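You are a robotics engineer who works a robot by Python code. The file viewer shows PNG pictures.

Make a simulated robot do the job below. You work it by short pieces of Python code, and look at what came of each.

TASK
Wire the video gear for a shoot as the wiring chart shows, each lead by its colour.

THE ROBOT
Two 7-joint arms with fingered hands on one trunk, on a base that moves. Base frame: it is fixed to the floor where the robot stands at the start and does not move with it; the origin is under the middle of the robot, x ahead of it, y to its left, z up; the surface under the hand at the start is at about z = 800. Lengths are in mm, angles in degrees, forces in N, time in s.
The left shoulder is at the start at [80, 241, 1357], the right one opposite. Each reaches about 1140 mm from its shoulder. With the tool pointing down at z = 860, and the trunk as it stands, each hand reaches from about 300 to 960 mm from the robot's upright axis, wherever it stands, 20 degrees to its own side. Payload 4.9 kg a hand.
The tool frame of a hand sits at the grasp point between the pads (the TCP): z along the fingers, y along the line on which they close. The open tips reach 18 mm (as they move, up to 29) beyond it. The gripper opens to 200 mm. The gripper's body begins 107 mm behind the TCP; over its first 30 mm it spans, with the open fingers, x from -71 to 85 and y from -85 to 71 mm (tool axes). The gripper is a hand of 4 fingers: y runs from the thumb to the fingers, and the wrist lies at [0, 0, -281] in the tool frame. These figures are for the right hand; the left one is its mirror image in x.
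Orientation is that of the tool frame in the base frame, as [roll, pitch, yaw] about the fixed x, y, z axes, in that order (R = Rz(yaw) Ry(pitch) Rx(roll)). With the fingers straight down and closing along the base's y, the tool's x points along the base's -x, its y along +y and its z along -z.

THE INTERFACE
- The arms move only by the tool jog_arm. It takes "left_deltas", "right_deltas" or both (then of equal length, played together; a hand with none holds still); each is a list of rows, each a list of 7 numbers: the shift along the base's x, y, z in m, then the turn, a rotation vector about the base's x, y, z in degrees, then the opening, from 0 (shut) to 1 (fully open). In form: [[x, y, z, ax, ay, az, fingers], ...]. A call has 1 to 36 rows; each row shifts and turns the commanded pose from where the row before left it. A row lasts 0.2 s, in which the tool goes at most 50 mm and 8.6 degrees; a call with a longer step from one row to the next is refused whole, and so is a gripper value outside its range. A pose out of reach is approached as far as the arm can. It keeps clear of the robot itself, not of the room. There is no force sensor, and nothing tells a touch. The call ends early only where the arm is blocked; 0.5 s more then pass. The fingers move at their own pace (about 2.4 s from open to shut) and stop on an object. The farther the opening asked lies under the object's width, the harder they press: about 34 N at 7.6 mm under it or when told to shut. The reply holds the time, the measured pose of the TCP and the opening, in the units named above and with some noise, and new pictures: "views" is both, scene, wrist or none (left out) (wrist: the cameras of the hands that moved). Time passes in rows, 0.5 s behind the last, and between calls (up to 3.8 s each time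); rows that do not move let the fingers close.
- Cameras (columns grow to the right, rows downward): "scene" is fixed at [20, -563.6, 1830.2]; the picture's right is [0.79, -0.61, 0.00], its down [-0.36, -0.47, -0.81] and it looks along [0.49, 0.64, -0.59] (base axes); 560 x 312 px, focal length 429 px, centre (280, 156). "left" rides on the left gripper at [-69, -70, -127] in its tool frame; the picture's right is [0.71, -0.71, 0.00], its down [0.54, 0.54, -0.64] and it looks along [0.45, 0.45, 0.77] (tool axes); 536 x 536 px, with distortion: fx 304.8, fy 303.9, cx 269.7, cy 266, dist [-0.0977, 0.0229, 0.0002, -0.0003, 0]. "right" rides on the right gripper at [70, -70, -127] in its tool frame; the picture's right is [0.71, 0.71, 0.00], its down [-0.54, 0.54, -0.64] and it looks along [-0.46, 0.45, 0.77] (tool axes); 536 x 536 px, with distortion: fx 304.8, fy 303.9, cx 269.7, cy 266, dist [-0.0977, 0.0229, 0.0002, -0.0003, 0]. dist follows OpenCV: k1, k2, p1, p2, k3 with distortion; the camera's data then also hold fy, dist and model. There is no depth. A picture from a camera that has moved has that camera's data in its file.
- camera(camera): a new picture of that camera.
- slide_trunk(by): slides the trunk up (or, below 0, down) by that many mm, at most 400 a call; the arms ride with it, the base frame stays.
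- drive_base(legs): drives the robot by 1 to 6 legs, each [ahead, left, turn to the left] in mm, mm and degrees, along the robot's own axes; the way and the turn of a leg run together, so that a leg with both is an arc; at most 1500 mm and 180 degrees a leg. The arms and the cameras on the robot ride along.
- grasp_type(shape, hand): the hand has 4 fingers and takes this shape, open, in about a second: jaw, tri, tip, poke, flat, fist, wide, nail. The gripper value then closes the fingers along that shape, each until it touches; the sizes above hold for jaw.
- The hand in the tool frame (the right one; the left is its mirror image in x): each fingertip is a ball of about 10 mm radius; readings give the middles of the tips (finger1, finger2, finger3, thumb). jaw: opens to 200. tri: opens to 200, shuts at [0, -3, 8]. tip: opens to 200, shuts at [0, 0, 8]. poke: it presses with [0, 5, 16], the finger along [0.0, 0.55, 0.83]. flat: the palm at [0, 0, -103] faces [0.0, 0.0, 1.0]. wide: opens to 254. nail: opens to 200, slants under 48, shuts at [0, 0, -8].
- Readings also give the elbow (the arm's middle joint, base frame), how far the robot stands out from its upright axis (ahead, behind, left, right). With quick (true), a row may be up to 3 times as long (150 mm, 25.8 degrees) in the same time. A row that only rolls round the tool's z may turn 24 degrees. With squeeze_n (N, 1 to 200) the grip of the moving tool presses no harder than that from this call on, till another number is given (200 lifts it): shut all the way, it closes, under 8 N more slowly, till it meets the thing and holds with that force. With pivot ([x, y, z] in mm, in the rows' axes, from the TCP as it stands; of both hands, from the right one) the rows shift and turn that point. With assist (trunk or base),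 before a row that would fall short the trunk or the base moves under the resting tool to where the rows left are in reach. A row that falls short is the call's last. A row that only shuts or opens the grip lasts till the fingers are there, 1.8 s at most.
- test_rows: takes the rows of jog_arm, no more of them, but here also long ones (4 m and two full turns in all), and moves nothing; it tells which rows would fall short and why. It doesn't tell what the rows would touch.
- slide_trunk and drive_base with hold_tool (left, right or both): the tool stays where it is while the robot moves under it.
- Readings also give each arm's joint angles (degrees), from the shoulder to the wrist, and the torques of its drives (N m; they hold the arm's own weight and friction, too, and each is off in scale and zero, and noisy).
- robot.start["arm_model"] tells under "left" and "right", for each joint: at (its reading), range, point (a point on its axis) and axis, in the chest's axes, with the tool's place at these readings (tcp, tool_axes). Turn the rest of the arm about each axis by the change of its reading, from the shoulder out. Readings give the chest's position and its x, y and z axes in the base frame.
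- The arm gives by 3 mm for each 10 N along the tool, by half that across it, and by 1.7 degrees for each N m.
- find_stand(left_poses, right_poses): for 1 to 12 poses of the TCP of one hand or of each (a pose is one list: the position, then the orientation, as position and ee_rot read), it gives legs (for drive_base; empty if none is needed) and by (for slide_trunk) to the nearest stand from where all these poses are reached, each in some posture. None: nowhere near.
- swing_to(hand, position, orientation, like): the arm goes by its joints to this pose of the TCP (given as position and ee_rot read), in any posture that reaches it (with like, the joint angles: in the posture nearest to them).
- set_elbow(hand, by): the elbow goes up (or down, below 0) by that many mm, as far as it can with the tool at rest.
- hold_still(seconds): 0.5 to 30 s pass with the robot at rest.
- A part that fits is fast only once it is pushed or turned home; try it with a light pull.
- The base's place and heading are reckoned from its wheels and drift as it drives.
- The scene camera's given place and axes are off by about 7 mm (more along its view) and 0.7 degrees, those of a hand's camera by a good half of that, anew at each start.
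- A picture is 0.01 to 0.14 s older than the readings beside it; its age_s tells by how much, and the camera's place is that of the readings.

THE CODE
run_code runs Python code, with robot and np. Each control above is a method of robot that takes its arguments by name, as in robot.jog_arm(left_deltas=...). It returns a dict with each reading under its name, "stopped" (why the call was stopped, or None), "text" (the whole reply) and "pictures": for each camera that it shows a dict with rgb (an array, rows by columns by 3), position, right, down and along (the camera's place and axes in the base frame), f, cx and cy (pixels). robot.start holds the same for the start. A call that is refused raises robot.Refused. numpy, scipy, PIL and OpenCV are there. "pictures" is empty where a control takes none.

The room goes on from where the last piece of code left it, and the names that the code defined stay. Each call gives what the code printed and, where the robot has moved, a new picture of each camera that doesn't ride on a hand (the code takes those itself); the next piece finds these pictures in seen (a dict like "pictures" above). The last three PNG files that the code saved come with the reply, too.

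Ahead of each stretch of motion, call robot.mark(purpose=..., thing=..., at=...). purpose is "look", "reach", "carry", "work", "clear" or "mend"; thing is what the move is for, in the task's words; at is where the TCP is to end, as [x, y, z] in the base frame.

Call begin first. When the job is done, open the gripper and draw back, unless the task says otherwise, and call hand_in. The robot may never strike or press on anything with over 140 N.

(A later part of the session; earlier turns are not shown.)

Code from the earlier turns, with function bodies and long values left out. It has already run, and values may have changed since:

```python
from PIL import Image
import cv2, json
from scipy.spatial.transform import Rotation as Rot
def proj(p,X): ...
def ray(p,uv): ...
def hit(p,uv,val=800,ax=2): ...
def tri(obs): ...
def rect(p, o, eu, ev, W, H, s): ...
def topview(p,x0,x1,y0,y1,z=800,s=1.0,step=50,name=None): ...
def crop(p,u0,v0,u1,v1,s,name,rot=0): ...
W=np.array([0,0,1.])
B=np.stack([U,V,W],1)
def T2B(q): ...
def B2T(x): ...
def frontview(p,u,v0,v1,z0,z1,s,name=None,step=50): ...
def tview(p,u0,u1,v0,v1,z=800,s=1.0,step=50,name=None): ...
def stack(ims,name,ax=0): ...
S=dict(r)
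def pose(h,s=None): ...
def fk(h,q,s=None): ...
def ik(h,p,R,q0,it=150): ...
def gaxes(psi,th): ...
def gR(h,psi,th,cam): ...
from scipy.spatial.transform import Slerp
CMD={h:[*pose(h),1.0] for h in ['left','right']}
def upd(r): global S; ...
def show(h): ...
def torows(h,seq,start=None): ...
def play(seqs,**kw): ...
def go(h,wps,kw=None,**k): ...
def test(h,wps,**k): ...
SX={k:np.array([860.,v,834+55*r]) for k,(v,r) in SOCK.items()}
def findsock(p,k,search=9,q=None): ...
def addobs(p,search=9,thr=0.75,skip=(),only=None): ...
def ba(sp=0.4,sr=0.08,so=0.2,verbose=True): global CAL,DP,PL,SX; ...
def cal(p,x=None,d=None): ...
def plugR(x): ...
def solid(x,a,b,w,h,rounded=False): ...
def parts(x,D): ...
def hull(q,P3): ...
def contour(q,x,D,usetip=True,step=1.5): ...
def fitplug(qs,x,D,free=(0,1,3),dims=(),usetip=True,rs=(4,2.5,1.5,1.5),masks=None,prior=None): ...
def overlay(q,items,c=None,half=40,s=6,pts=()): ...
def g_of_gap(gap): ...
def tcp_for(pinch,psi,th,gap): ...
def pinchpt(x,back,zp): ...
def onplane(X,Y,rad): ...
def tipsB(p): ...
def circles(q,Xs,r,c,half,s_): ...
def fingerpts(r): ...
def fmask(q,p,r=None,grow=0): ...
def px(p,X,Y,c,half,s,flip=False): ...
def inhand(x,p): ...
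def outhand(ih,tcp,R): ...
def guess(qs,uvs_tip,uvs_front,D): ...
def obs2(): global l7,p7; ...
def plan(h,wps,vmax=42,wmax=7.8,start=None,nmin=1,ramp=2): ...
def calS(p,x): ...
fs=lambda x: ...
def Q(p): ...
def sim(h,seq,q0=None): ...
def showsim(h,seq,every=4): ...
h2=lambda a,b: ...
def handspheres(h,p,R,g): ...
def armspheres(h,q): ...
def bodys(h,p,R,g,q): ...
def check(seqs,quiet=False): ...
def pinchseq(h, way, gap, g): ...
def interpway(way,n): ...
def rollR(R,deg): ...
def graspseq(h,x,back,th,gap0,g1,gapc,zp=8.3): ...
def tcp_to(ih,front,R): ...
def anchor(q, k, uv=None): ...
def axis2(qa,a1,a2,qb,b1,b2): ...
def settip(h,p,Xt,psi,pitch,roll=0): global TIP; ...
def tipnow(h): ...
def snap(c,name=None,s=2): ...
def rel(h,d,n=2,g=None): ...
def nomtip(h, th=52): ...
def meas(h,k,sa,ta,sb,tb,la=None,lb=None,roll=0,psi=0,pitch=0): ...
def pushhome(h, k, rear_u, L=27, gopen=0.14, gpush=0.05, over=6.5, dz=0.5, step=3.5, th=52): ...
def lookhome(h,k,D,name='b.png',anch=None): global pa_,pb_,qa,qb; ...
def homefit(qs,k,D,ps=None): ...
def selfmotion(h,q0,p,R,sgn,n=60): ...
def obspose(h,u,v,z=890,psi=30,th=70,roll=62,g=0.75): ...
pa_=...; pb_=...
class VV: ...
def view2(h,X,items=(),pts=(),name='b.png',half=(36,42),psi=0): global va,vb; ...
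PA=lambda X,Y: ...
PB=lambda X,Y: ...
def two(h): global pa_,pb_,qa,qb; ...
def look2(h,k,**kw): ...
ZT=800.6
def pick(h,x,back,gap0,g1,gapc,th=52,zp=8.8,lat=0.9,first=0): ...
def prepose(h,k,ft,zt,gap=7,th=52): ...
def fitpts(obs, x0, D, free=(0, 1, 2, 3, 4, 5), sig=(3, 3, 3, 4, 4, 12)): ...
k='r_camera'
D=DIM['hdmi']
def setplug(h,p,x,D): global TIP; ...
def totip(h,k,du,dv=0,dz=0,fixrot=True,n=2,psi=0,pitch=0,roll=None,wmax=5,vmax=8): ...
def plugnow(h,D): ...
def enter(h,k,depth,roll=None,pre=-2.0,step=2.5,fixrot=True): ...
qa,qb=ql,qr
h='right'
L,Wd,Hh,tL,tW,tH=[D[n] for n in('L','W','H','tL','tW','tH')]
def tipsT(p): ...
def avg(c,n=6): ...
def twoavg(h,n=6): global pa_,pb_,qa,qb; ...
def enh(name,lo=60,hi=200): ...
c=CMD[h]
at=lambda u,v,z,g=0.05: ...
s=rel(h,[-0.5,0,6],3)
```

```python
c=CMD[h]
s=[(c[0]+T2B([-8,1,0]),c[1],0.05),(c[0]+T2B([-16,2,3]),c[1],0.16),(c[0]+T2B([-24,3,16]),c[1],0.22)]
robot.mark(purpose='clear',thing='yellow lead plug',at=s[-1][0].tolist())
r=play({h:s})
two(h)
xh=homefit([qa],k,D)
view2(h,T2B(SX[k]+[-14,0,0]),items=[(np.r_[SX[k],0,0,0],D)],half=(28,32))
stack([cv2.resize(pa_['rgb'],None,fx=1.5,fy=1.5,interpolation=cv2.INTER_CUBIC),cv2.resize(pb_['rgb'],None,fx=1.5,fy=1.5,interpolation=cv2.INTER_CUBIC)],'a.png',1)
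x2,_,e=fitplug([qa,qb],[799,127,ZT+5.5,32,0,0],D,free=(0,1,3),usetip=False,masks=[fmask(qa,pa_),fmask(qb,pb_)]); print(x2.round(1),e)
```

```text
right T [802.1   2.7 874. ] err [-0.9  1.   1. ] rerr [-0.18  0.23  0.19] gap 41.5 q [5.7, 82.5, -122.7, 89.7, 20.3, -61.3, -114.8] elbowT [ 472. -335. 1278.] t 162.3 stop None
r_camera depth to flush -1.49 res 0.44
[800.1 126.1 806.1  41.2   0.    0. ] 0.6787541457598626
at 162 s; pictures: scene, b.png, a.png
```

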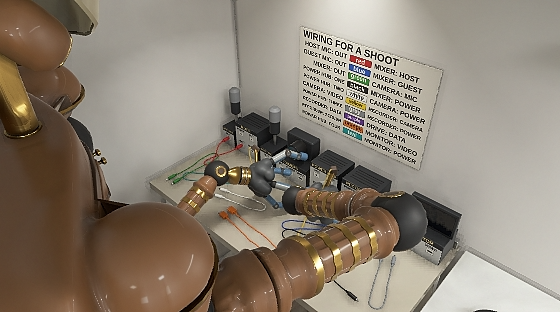

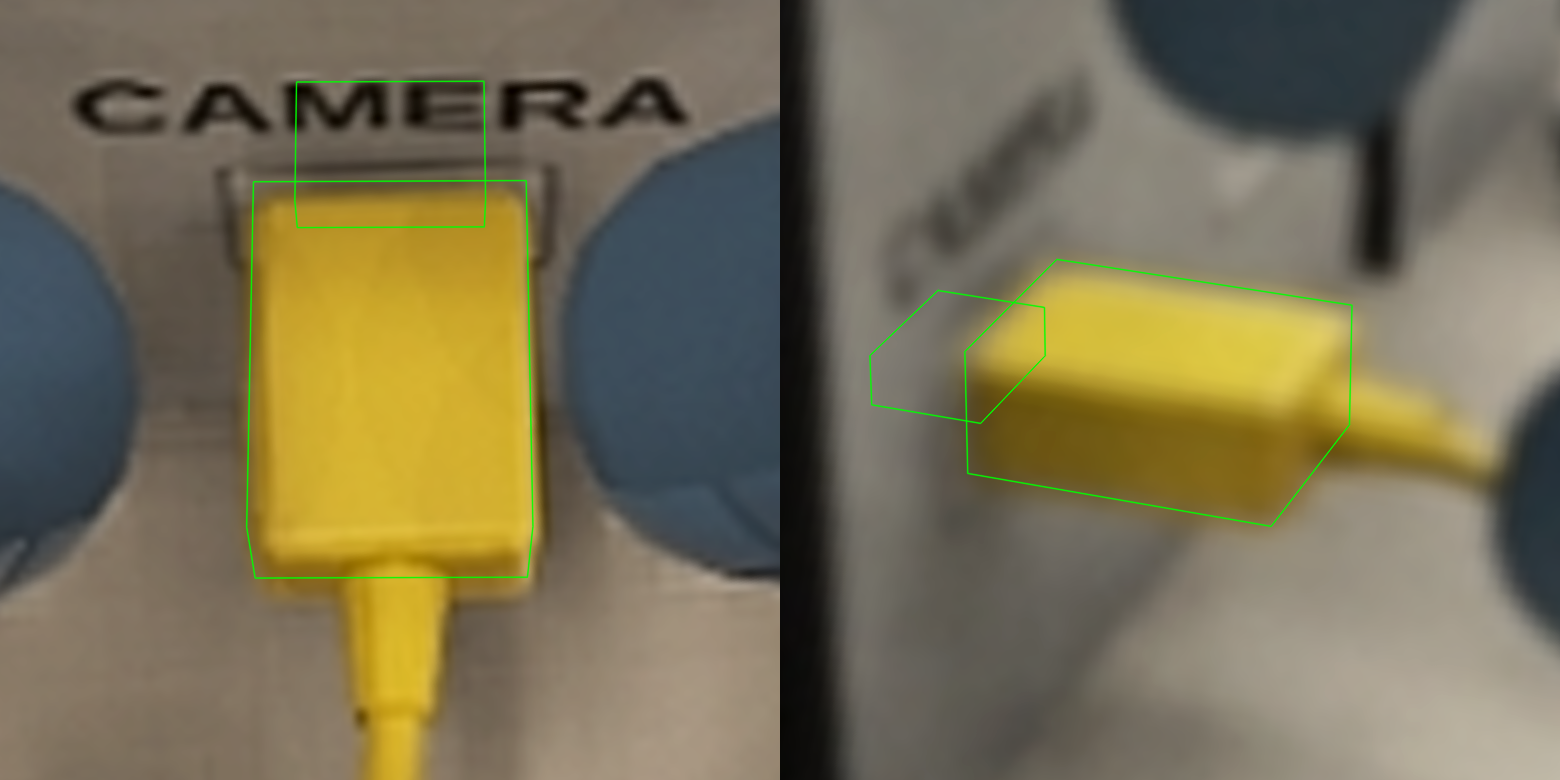

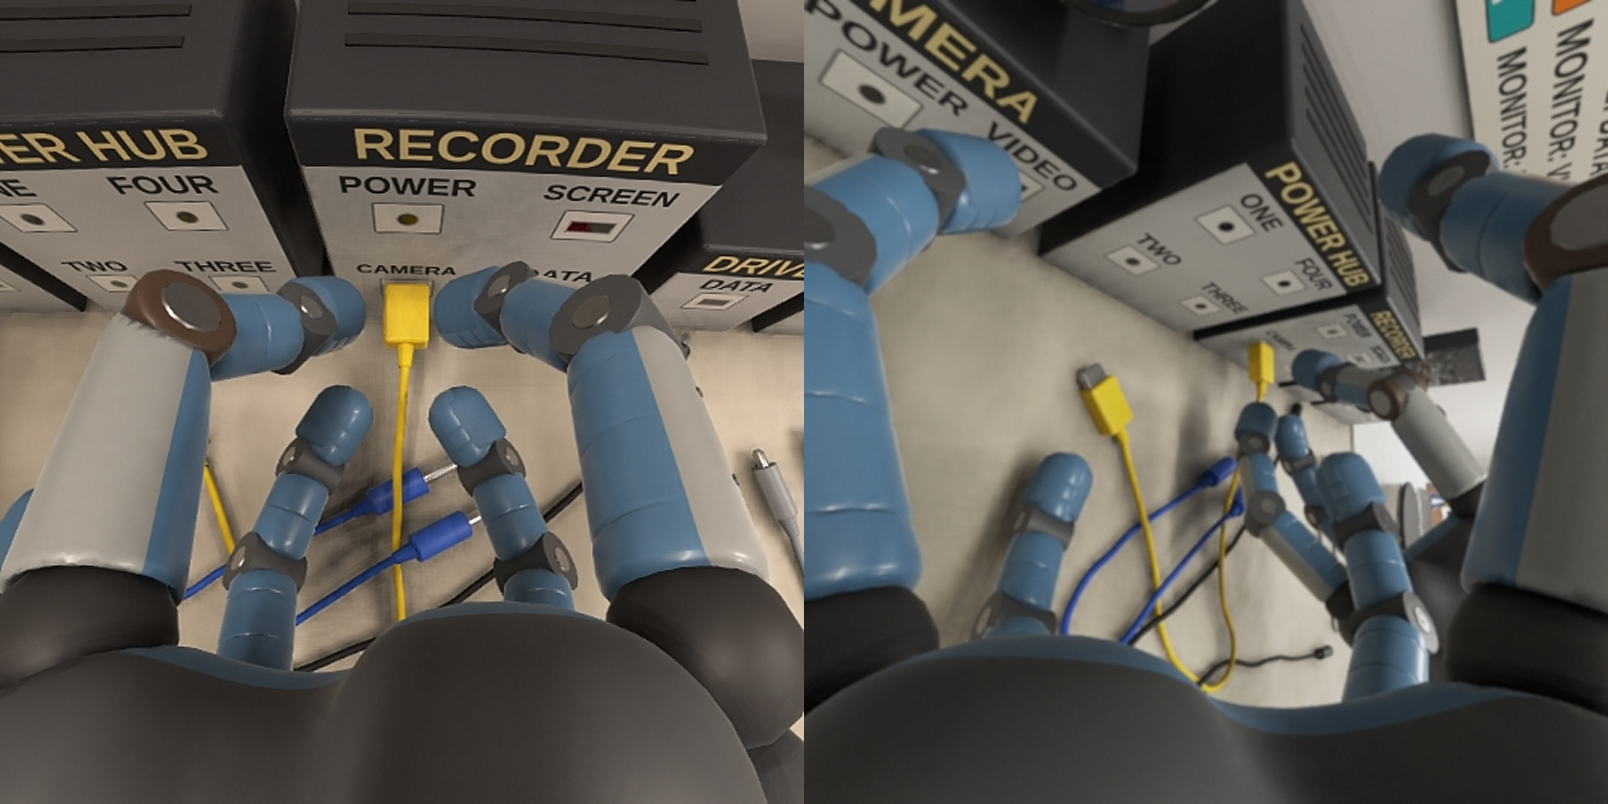

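```python
DONE=['host','mx_host','r_camera']
g_=guess([qb],[np.array([1090-804,372])/1.5],[np.array([1098-804,388])/1.5],D); print(g_)
x2,_,e=fitplug([qb],np.r_[g_[:3],33,0,0],D,free=(0,1,3),usetip=False); print(x2.round(1),e)
Image.fromarray(overlay(qb,[(x2,D)],c=proj(qb,T2B(x2[:3])),half=50,s=7)).save('b.png')
im=tview(qb,560,860,-120,260,z=803,s=3,step=20,name='a.png')
```

```text
[797.68126712 124.60091686 806.1         42.27432095   0.           0.        ]
[800.1 126.1 806.1  41.2   0.    0. ] 0.6641686999152252
at 162 s; pictures: b.png, a.png
```

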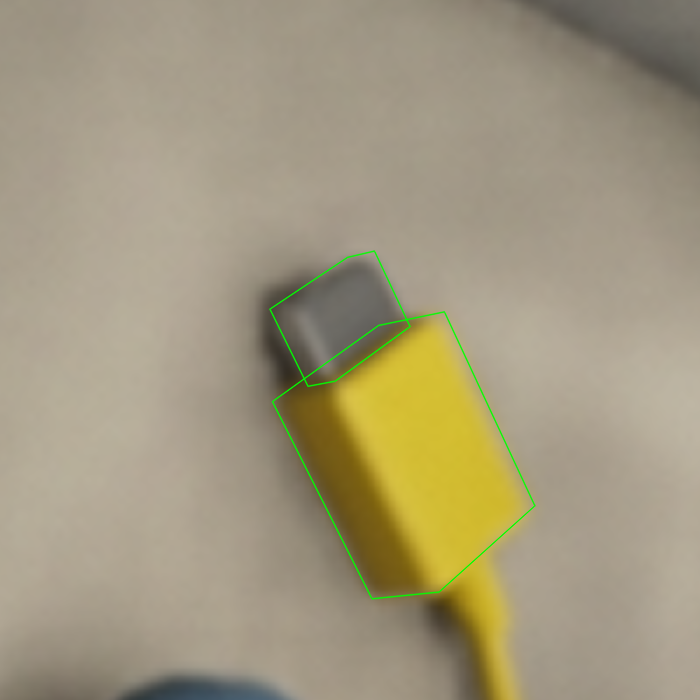

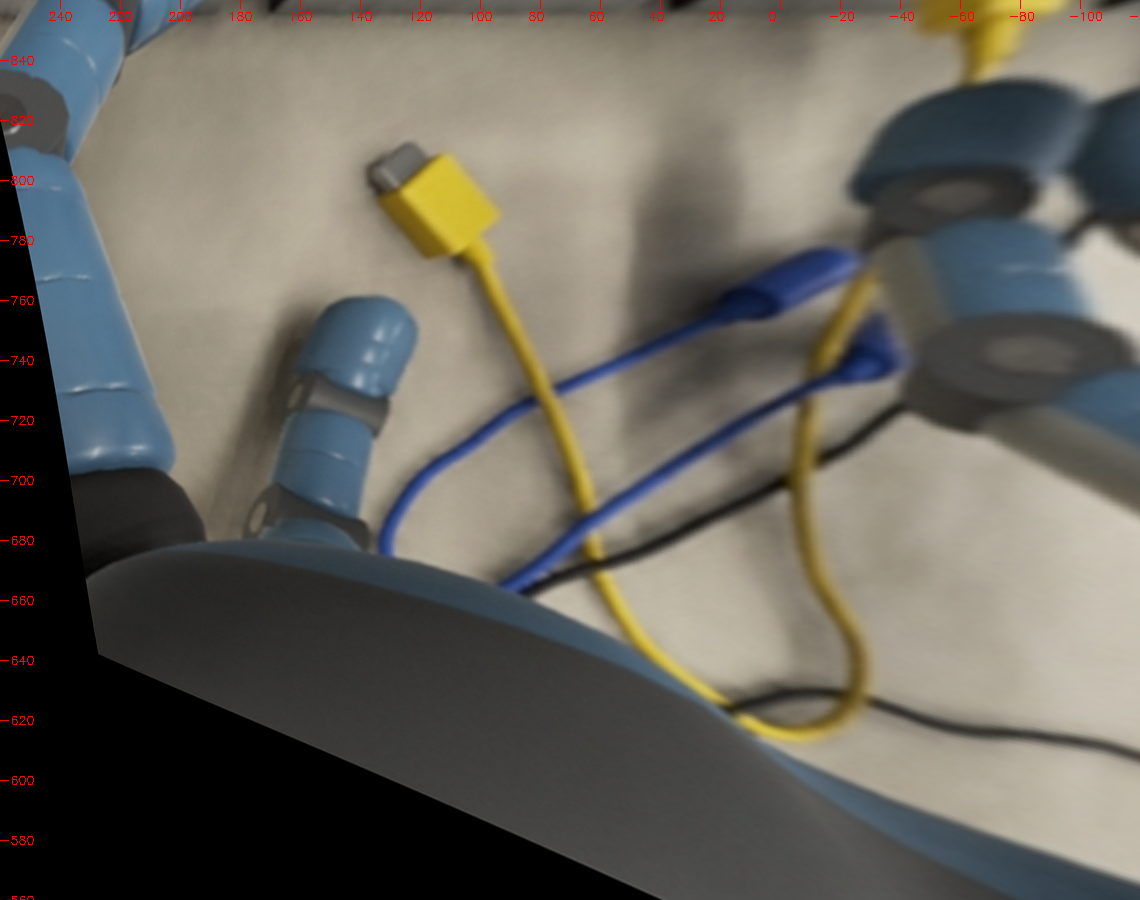

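```python
k='c_video'; h='right'
x=np.r_[x2[:3],39,0,0]
def hoverpose(h,x,back,th,gapc,dz,gap0): return pinchseq(h,[(B2T(pinchpt(x,back,ZT+8.5+dz)),x[3],th)],gapc,g_of_gap(gap0))[0]
hv=hoverpose(h,x,23,48,18.5,24,30)
c=CMD[h]
sr=plan(h,[(c[0]+T2B([-8,25,14]),None,None),(hv[0]+W*14+T2B([0,-20,0]),gR(h,30,49,'top'),hv[2]),hv],vmax=30,ramp=2)
sl=plan('left',[obspose('left',778,372,902)],ramp=2)
sq={'right':sr,'left':sl}; check(sq); print(len(sr),len(sl))
```

```text
check 7 rows ikerr 0.1 {'wall': (114.0, ('left', 'wrist', 6)), 'back': (162.2, ('left', 'tip', 0)), 'table': (12.3, ('left', 'tip', 6)), 'dev': (23.7, ('right', 'hub', 'dip', 6)), 'arms': (40.9, ('tip', 'pip', 0))} {'right': [2.0, 86.0, -129.0, 81.0, 19.0, -24.0, -131.0], 'left': [-10.0, 15.0, 63.0, 98.0, 53.0, -83.0, 126.0]}
7 6
at 162 s; pictures: none, as the robot has not moved
```

```python
robot.mark(purpose='reach',thing='second plug of the yellow lead',at=hv[0].tolist())
r=play(sq)
two(h)
x2,_,e=fitplug([qa],x,D,free=(0,1,3),usetip=False,masks=[fmask(qa,pa_)]); print(x2.round(1),e)
view2(h,T2B(x2[:3]),items=[(x2,D)],half=(50,50),psi=39)
stack([cv2.resize(pa_['rgb'],None,fx=1.5,fy=1.5,interpolation=cv2.INTER_CUBIC),cv2.resize(pb_['rgb'],None,fx=1.5,fy=1.5,interpolation=cv2.INTER_CUBIC)],'a.png',1)
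```

```text
right T [786.6 117.1 855.5] err [-1.   1.2  2.7] rerr [-0.01  0.11  0.19] gap 49.7 q [1.8, 86.3, -128.5, 82.5, 19.2, -25.0, -131.7] elbowT [ 483. -312. 1302.] t 164.2 stop None
left T [775.8 370.2 903.4] err [-2.2 -1.8  1.4] rerr [-0.17  0.25 -0.11] gap 149.4 q [-10.9, 14.9, 64.4, 99.5, 53.4, -83.4, 126.3] elbowT [258. 211. 929.] t 164.2 stop None
[800.  125.9 806.1  41.7   0.    0. ] 0.3518845588494888
at 164 s; pictures: scene, b.png, a.png
```

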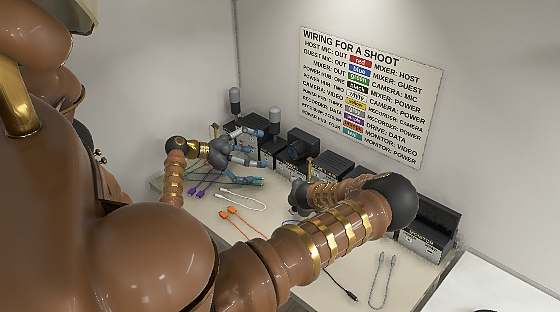

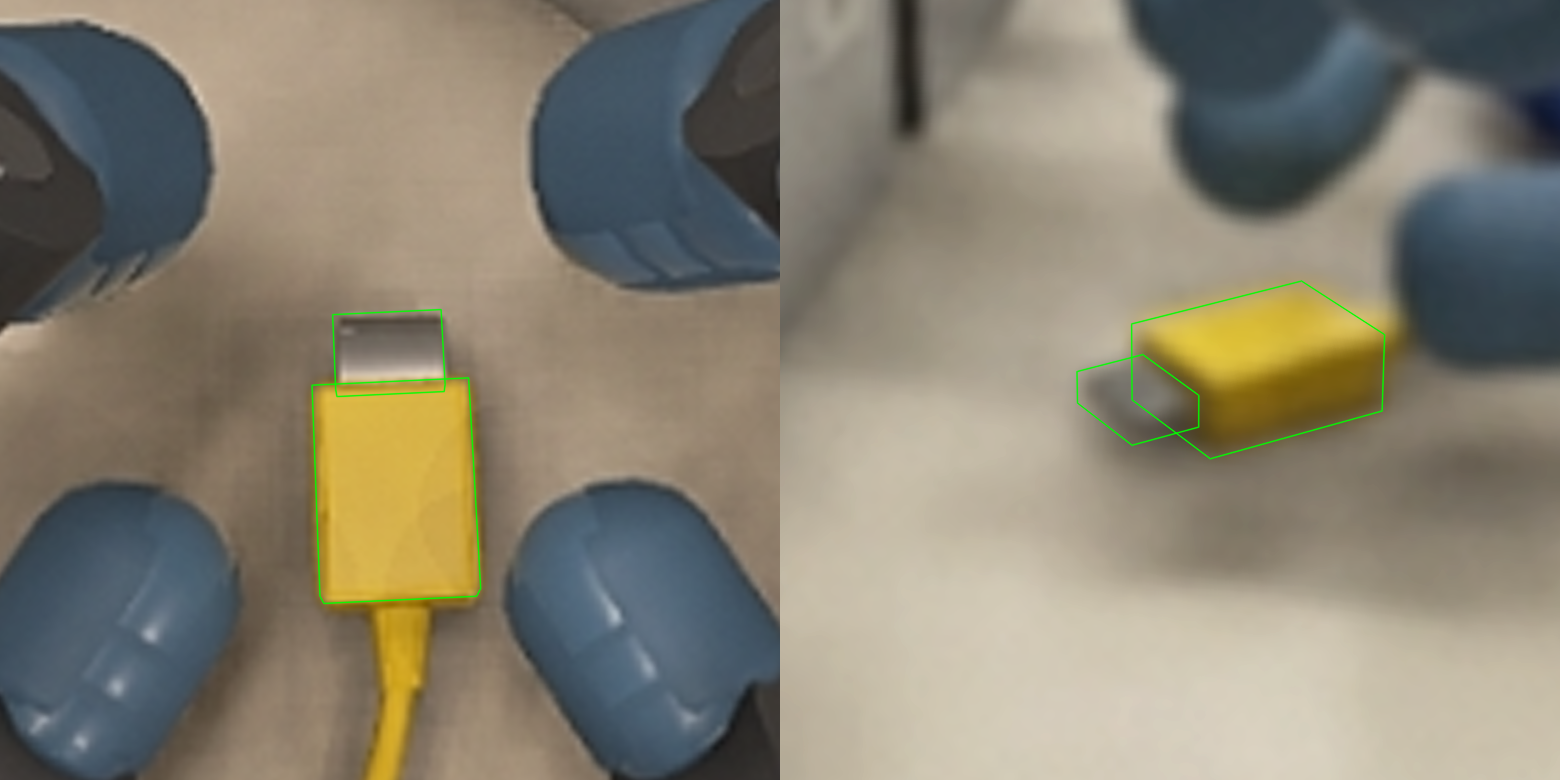

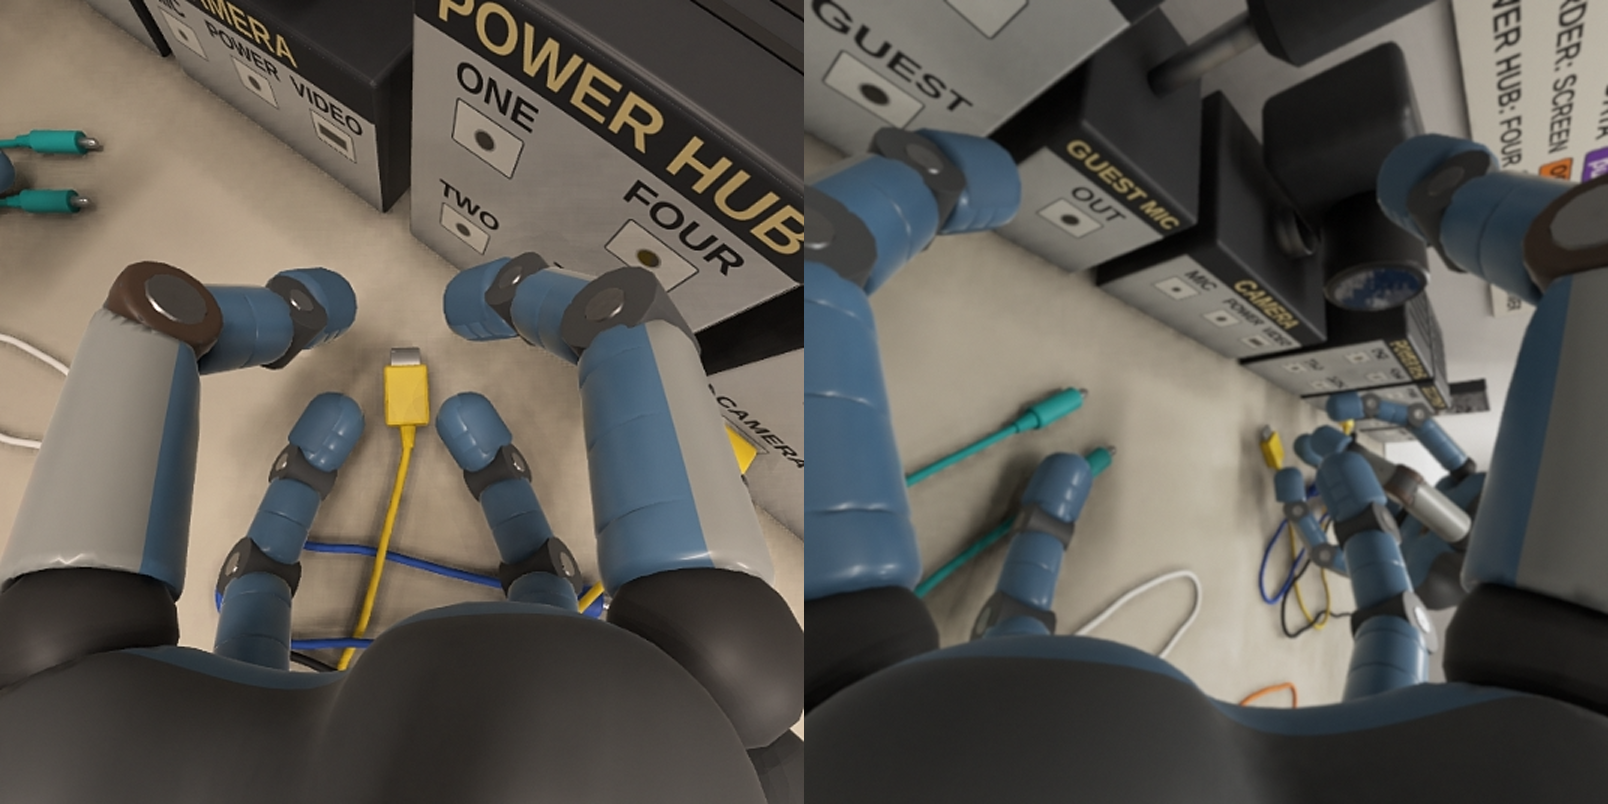

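```python
def errT(h): return B2T(pose(h)[0]-CMD[h][0])
def grasp2(h,x,back,th,gapc,gap0,g1,lat=0.5,zp=8.5,dz=(12,5,2.2),nclose=4,ez=1.4):
    e=errT(h); e[2]-=ez
    l=B2T(gaxes(x[3],0)[1]); P_=B2T(pinchpt(x,back,ZT+zp))+l*lat-e
    return pinchseq(h,[(P_+[0,0,d_],x[3],th) for d_ in dz],gapc,g_of_gap(gap0))+pinchseq(h,[(P_,x[3],th)]*nclose,gapc,g1)
def nomtip(h,th,f,l,z):
    global TIP
    R=gR(h,0,th,'top'); TIP=(R.T@T2B([f,l,z]),R.T@B)
s=grasp2(h,x2,23.8,48,18.5,25.5,0.04,lat=0.8)
nomtip(h,48,32.4,1.0,-14.2)
pre=(T2B(SX[k]+[-9-32.4,-1.0,14.2]-np.array([-0.7,1.0,2.0])),gR(h,0,48,'top'),None)
s2=plan(h,[(s[-1][0]+W*20+T2B([2,6,0]),None,None),(pre[0]+T2B([-8,-15,2]),gR(h,5,48,'top'),None),pre],start=s[-1],vmax=28,ramp=2)
check({h:s+s2})
robot.mark(purpose='reach',thing='second plug of the yellow lead',at=s[-1][0].tolist())
r=play({h:s},squeeze_n=14); print(S['right_fingertips'])
two(h); view2(h,T2B(x2[:3])+W*10,half=(32,36),psi=41)
```

```text
check 15 rows ikerr 0.2 {'wall': (399.6, ('right', 'palm', 14)), 'back': (158.0, ('right', 'tip', 14)), 'table': (-3.2, ('right', 'tip', 2)), 'dev': (17.5, ('right', 'cam', 'tip', 14)), 'arms': (30.8, ('tip', 'base', 14))} {'right': [-23.0, 78.0, -119.0, 57.0, 39.0, -57.0, -122.0]}
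right T [786.7 113.5 829.2] err [-1.2 -0.6  1.8] rerr [-0.07  0.22  0.16] gap 18.0 q [1.8, 83.8, -129.1, 79.2, 16.7, -21.1, -132.6] elbowT [ 479. -308. 1284.] t 166.0 stop None
[[8.5, 1.8, 3.8], [6.2, 19.1, 7.2], [-17.9, -6.9, 6.2], [-0.3, -11.2, 4.1]]
at 166 s; pictures: scene, b.png
```

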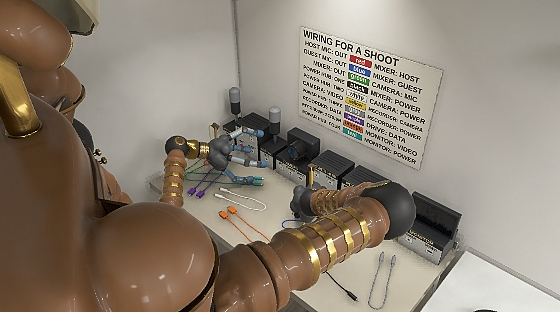

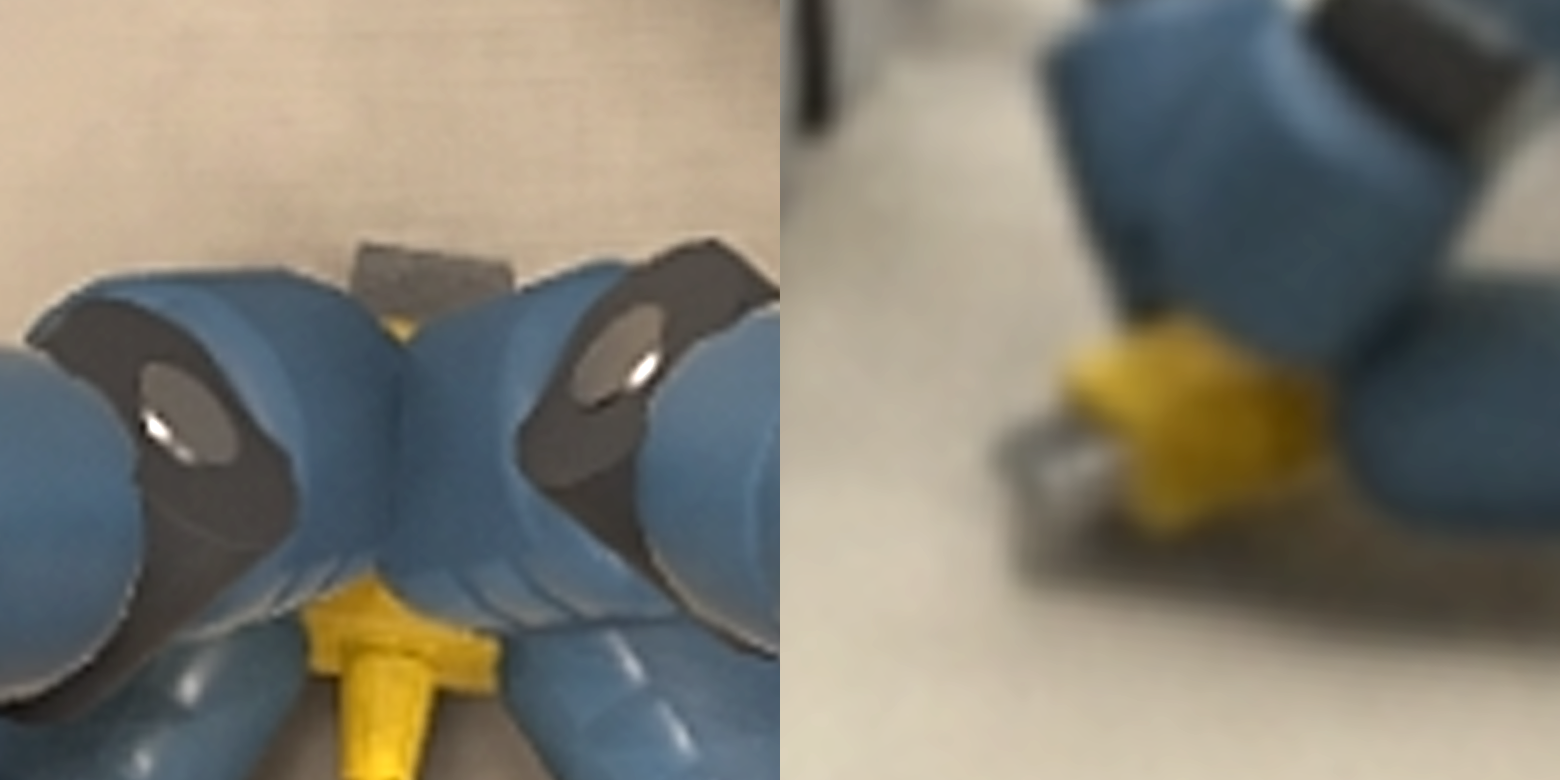

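```python
obs=[(qa,PA(358,244),(tL-0.3,tW/2-0.3,tH/2-0.5)),(qa,PA(514,263),(tL-0.3,-tW/2+0.3,tH/2-0.5)),(qa,PA(400,318),(0,3,Hh/2),(0,1,0)),(qa,PA(330,622),(-L,5,Hh/2),(0,1,0)),(qa,PA(480,642),(-L,-5,Hh/2),(0,1,0)),
     (qa,PA(325,675),(-L,5,-Hh/2),(0,1,0)),(qa,PA(480,692),(-L,-5,-Hh/2),(0,1,0)),(qa,PA(383,770),(-L-8,0,0),(1,0,0)),(qa,PA(390,665),(-L,0,0),(1,0,0)),
     (qb,PB(1160,535),(0,Wd/2,-Hh/2)),(qb,PB(1320,470),(-15,Wd/2,-Hh/2),(1,0,0)),(qb,PB(1065,355),(0,-Wd/2,Hh/2)),(qb,PB(1135,425),(0,Wd/2,Hh/2))]
xf=fitpts(obs,[803,127,812,37,-12,0],D,sig=(5,5,6,5,12,12)); print(xf.round(1))
view2(h,T2B(x2[:3])+W*10,items=[(xf,D)],half=(32,36),psi=41)
```

```text
res px [ 0.4 -0.1 -0.   0.   1.3  0.  -0.1 -1.  -0.7  0.4 -0.2  0.4  0.8  0.  -0.2 -0.   0.1  0.8] sd [0.1 0.1 0.3 0.3 0.7 1.7]
[804.9 126.3 810.6  35.2 -11.3   4.6]
at 166 s; pictures: b.png
```

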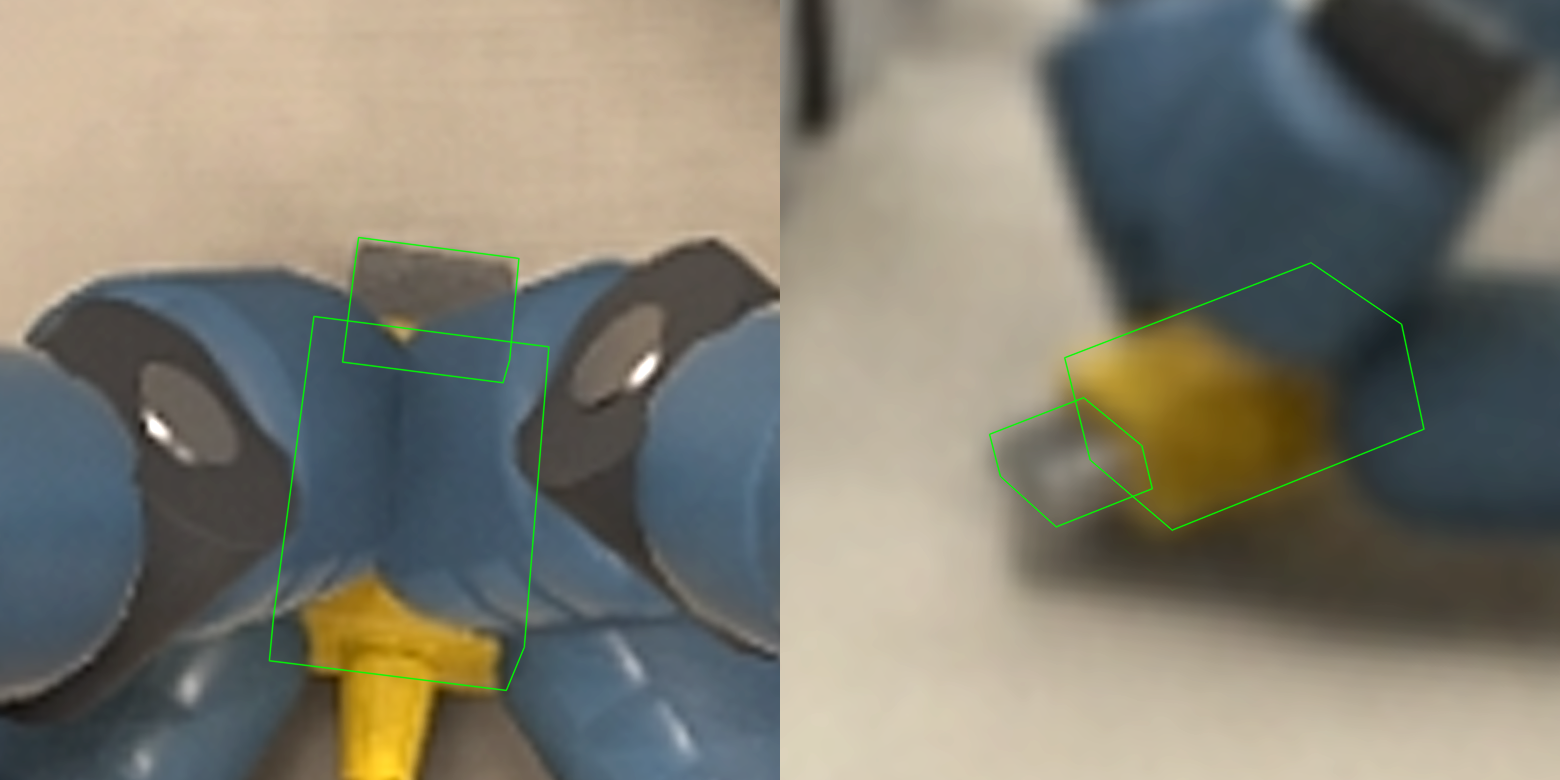

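```python
setplug(h,pa_,xf,D)
e=totip(h,k,-8,roll=0,n=1,wmax=180,vmax=900)[-1]; c=CMD[h]
Rm=Slerp([0,1],Rot.from_matrix([c[1],e[1]]))
s2=plan(h,[(c[0]+W*20+T2B([2,6,0]),Rm(0.12).as_matrix(),None),(e[0]+T2B([-8,-15,2]),Rm(0.85).as_matrix(),None),(e[0],e[1],None)],vmax=28,ramp=2)
check({h:s2})
robot.mark(purpose='carry',thing='yellow lead plug to CAMERA: VIDEO',at=e[0].tolist())
r=play({h:s2}); print(S['right_fingertips'])
two(h); xe=plugnow(h,D); print(xe.round(1))
view2(h,T2B(SX[k]+[-19,0,0]),half=(31,32),name='a.png')
view2(h,T2B(SX[k]+[-19,0,0]),items=[(xe,D)],pts=[T2B(SX[k])],half=(31,32))
```

```text
check 6 rows ikerr 0.1 {'wall': (394.6, ('right', 'pip', 5)), 'back': (159.1, ('right', 'tip', 5)), 'table': (14.2, ('right', 'tip', 0)), 'dev': (18.6, ('right', 'cam', 'tip', 5)), 'arms': (17.1, ('tip', 'prox', 5))} {'right': [-21.0, 73.0, -117.0, 60.0, 19.0, -61.0, -121.0]}
right T [811.1 213.5 853.7] err [-1.9  0.1  1.4] rerr [ 0.07  0.36 -0.08] gap 18.0 q [-20.7, 74.3, -117.5, 61.8, 19.3, -62.0, -120.1] elbowT [ 451. -136. 1219.] t 168.0 stop None
[[6.9, 1.9, 4.0], [6.2, 19.1, 7.2], [-16.0, -7.4, 5.0], [0.3, -9.5, 3.2]]
[836.6 212.3 839.8  -0.2  -0.1   0. ]
at 168 s; pictures: scene, a.png, b.png
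```

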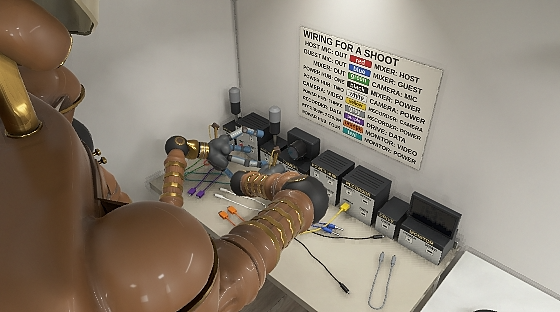

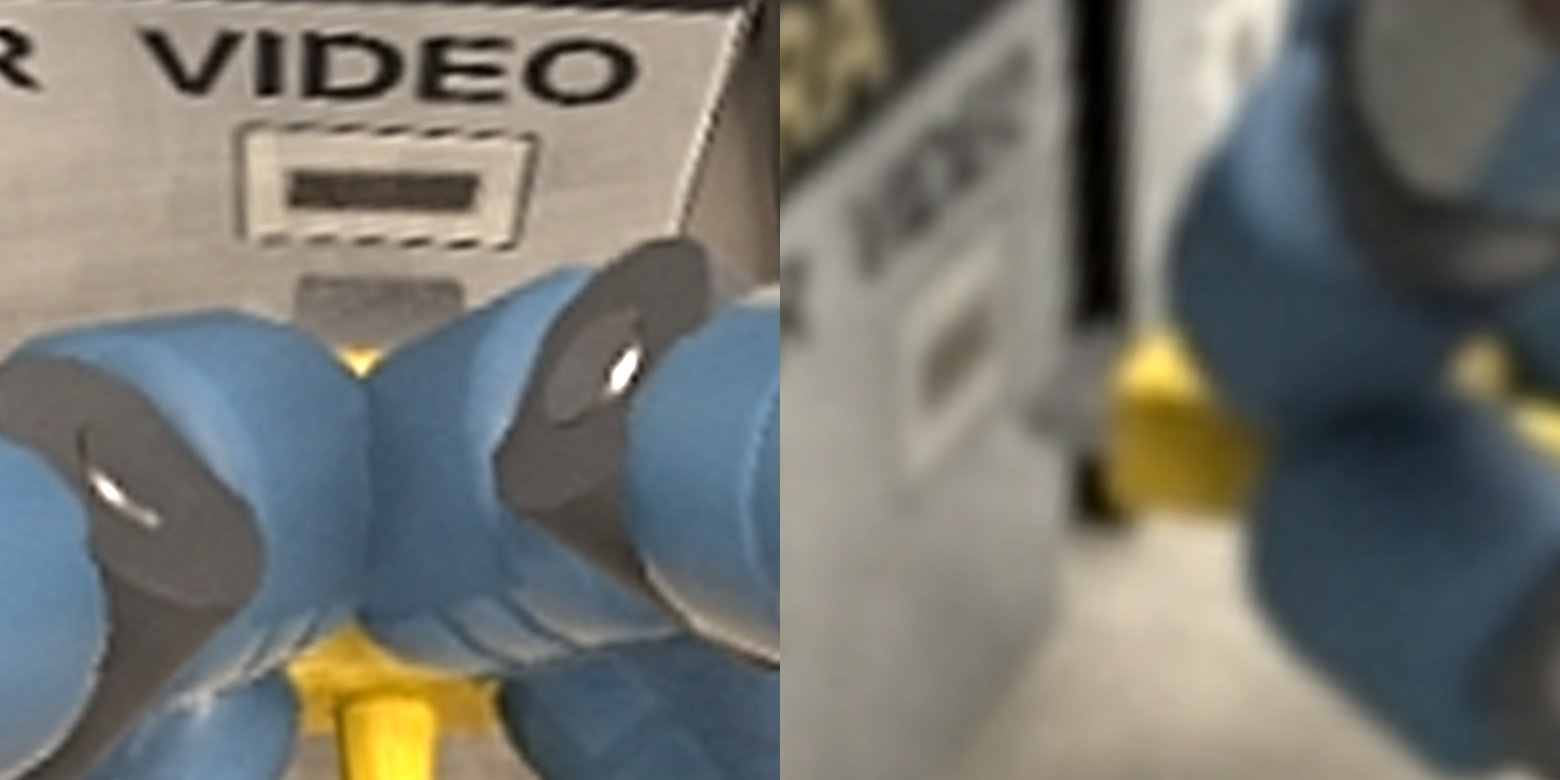

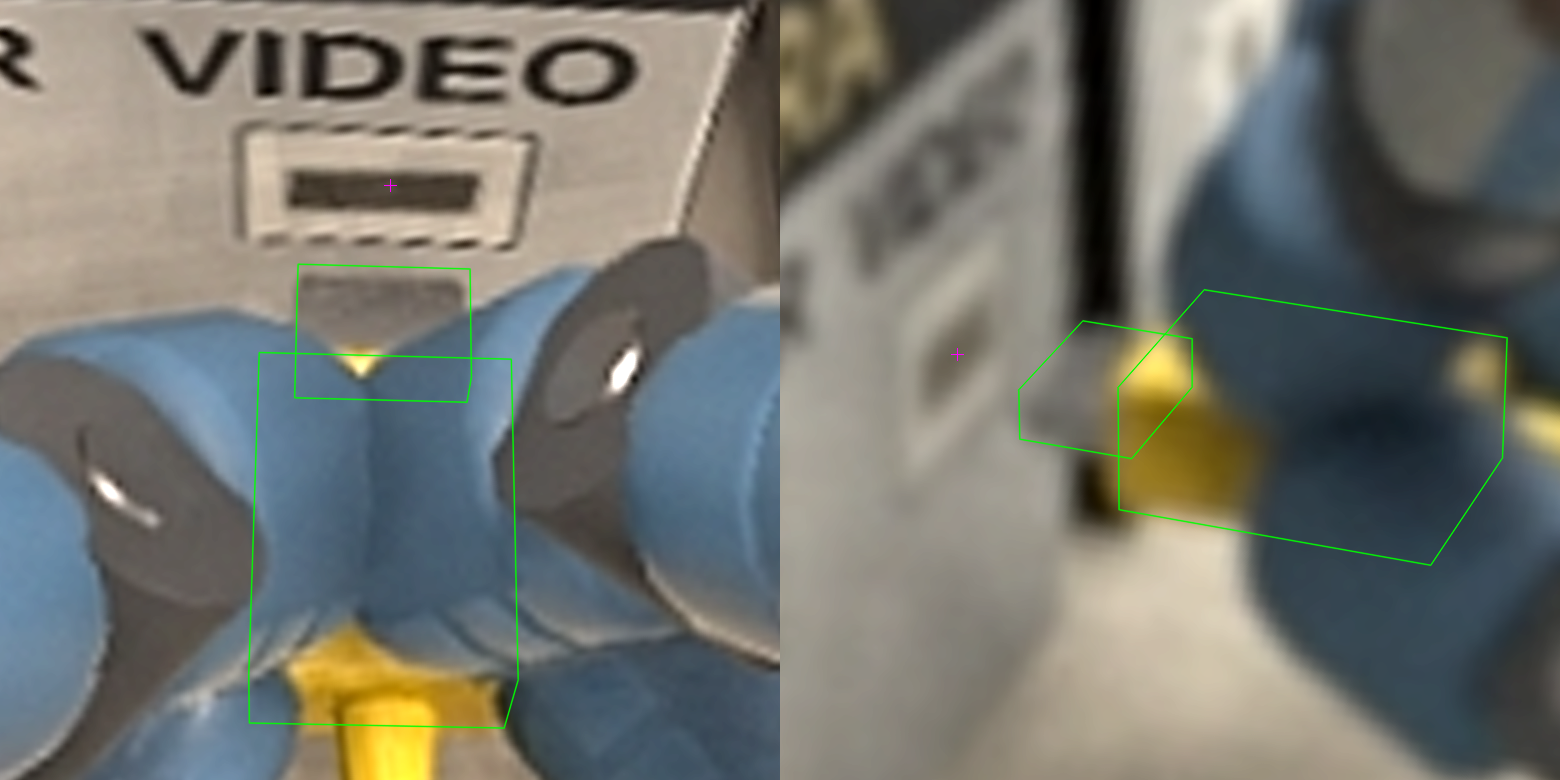

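```python
ql=anchor(qa,k,PA(383,191)); qr=anchor(qb,k,PB(958,357))
obs=[(ql,PA(381,277),(tL,0,1.3)),(ql,PA(310,274),(tL,6,1.3),(0,1,0)),(ql,PA(450,280),(tL,-6,1.3),(0,1,0)),(ql,PA(360,348),(0,2,Hh/2),(0,1,0)),
     (ql,PA(315,731),(-L,5,-Hh/2),(0,1,0)),(ql,PA(470,732),(-L,-5,-Hh/2),(0,1,0)),(ql,PA(388,770),(-L-8,0,0),(1,0,0)),(ql,PA(388,705),(-L,0,0),(1,0,0)),
     (qr,PB(1030,420),(tL-0.5,tW/2,0)),(qr,PB(1130,512),(-1,Wd/2,-Hh/2),(1,0,0)),(qr,PB(1240,516),(-10,Wd/2,-Hh/2),(1,0,0)),(qr,PB(1113,450),(0,Wd/2,0),(0,0,1)),(qr,PB(1540,425),(-L-6,0,0),(1,0,0)),(qr,PB(1150,397),(-3,Wd/2,Hh/2),(1,0,0))]
xf=fitpts(obs,xe,D,sig=(3,3,3,3,6,5)); print(xf.round(2))
Xt=B2T(T2B(xf[:3])+plugR(xf)[:,0]*tL); print('tip-sock',(Xt-SX[k]).round(2))
```

```text
anchor c_video [ 1.   -0.65] 1.0
anchor c_video [ 0.19 -0.1 ] 1.0
res px [ 0.   0.2  0.5 -0.2  0.8 -0.7 -0.9  0.1  0.2 -0.1 -0.1 -0.3  0.3 -0.7  0.4 -0.6] sd [0.2 0.2 0.3 0.4 0.7 1.9]
[836.67 211.71 840.11   0.49  -3.94  -1.27]
tip-sock [-8.68  0.14 -0.81]
at 168 s; pictures: none, as the robot has not moved
```

```python
settip(h,pa_,T2B(Xt)+W*0.5,0.5,-3,-1)
s=enter(h,k,13,roll=0,pre=-2.0,step=2.2)
check({h:s})
robot.mark(purpose='work',thing='yellow lead plug into CAMERA: VIDEO',at=s[-1][0].tolist())
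r=play({h:s}); print(S['right_fingertips'])
two(h); print(plugnow(h,D).round(1)); print(tipsT(pa_).round(1))
view2(h,T2B(SX[k]+[-16,0,0]),items=[(np.r_[SX[k],0,0,0],D)],half=(30,32))
```

```text
check 9 rows ikerr 0.2 {'wall': (395.0, ('right', 'pip', 0)), 'back': (138.4, ('right', 'tip', 8)), 'table': (20.1, ('right', 'pip', 1)), 'dev': (-2.1, ('right', 'cam', 'tip', 8)), 'arms': (17.8, ('tip', 'prox', 0))} {'right': [-23.0, 72.0, -118.0, 54.0, 16.0, -58.0, -118.0]}
right T [828.  216.7 853.1] err [-6.   3.4  2.3] rerr [0.01 0.42 0.16] gap 18.8 q [-22.4, 73.0, -117.6, 57.0, 16.3, -60.3, -118.0] elbowT [ 445. -121. 1207.] t 170.5 stop None
[[6.7, 1.9, 3.2], [7.2, 17.9, 6.6], [-16.0, -7.4, 5.0], [0.3, -9.5, 3.2]]
[854.2 215.  841.1   0.2  -0.1  -0.1]
[[833.  211.3 855.1]
 [832.  198.5 844.9]
 [827.9 232.6 843.9]
 [833.4 224.2 857.1]]
at 171 s; pictures: scene, b.png
```

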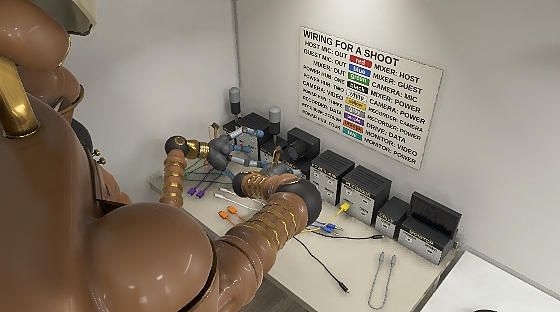

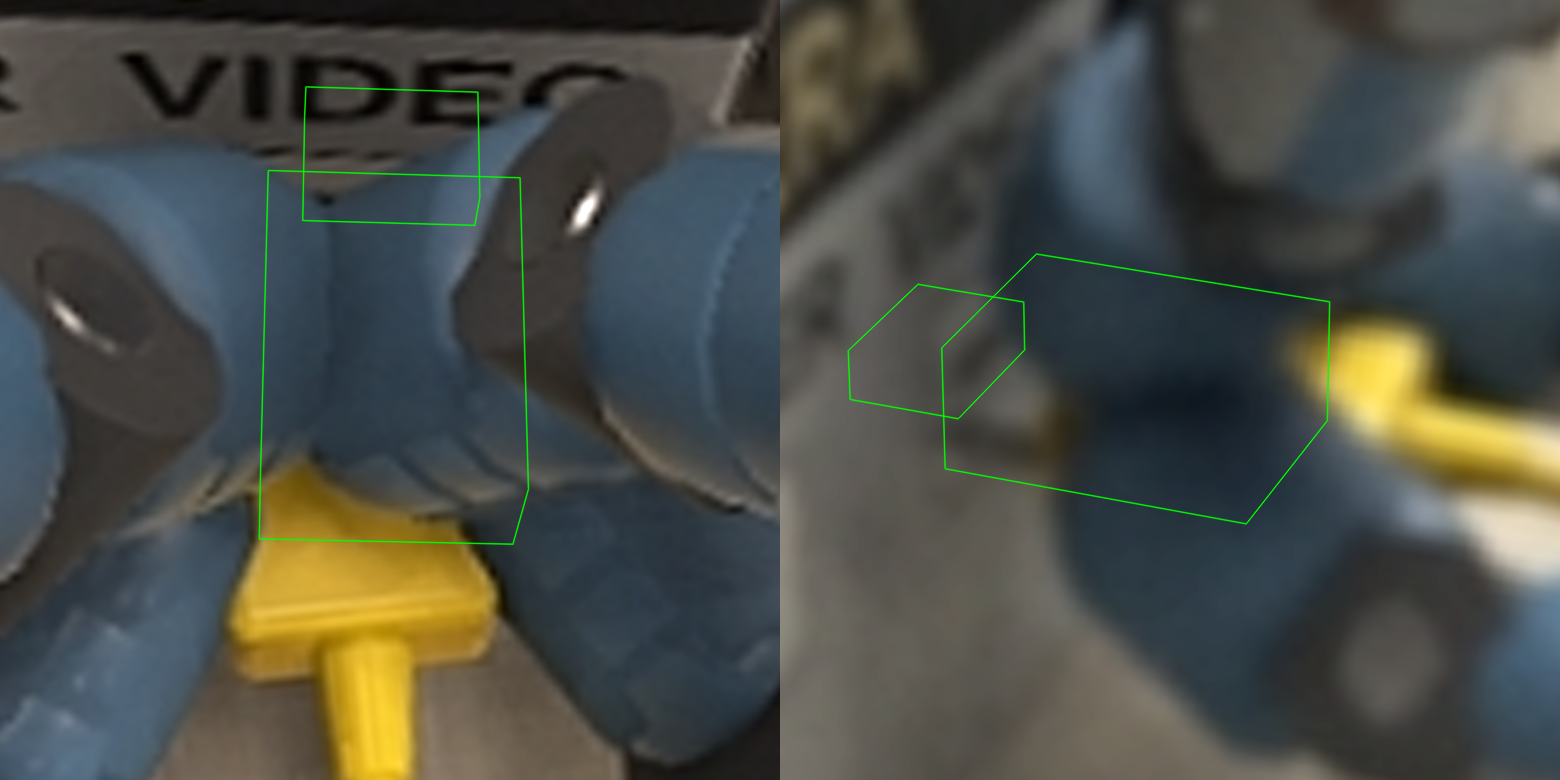

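```python
s=rel(h,[-8.5,0.5,1.5],3)
robot.mark(purpose='mend',thing='yellow lead plug at CAMERA: VIDEO',at=s[-1][0].tolist())
r=play({h:s}); print(S['right_fingertips'])
two(h); print(tipsT(pa_).round(1))
view2(h,T2B(SX[k]+[-20,0,0]),half=(31,32),name='a.png')
view2(h,T2B(SX[k]+[-7,0,0]),half=(16,20),name='b.png')
```

```text
right T [826.3 214.9 853.5] err [0.9 1.1 1.2] rerr [-0.04  0.13  0.16] gap 18.7 q [-21.9, 73.1, -117.6, 58.4, 15.8, -61.3, -117.5] elbowT [ 444. -129. 1208.] t 171.8 stop None
[[6.7, 1.9, 3.2], [7.2, 17.9, 6.6], [-16.0, -7.4, 5.0], [0.3, -9.5, 3.2]]
[[831.3 209.4 855.5]
 [830.4 196.7 845.3]
 [826.3 230.7 844.3]
 [831.7 222.4 857.5]]
at 172 s; pictures: scene, a.png, b.png
```

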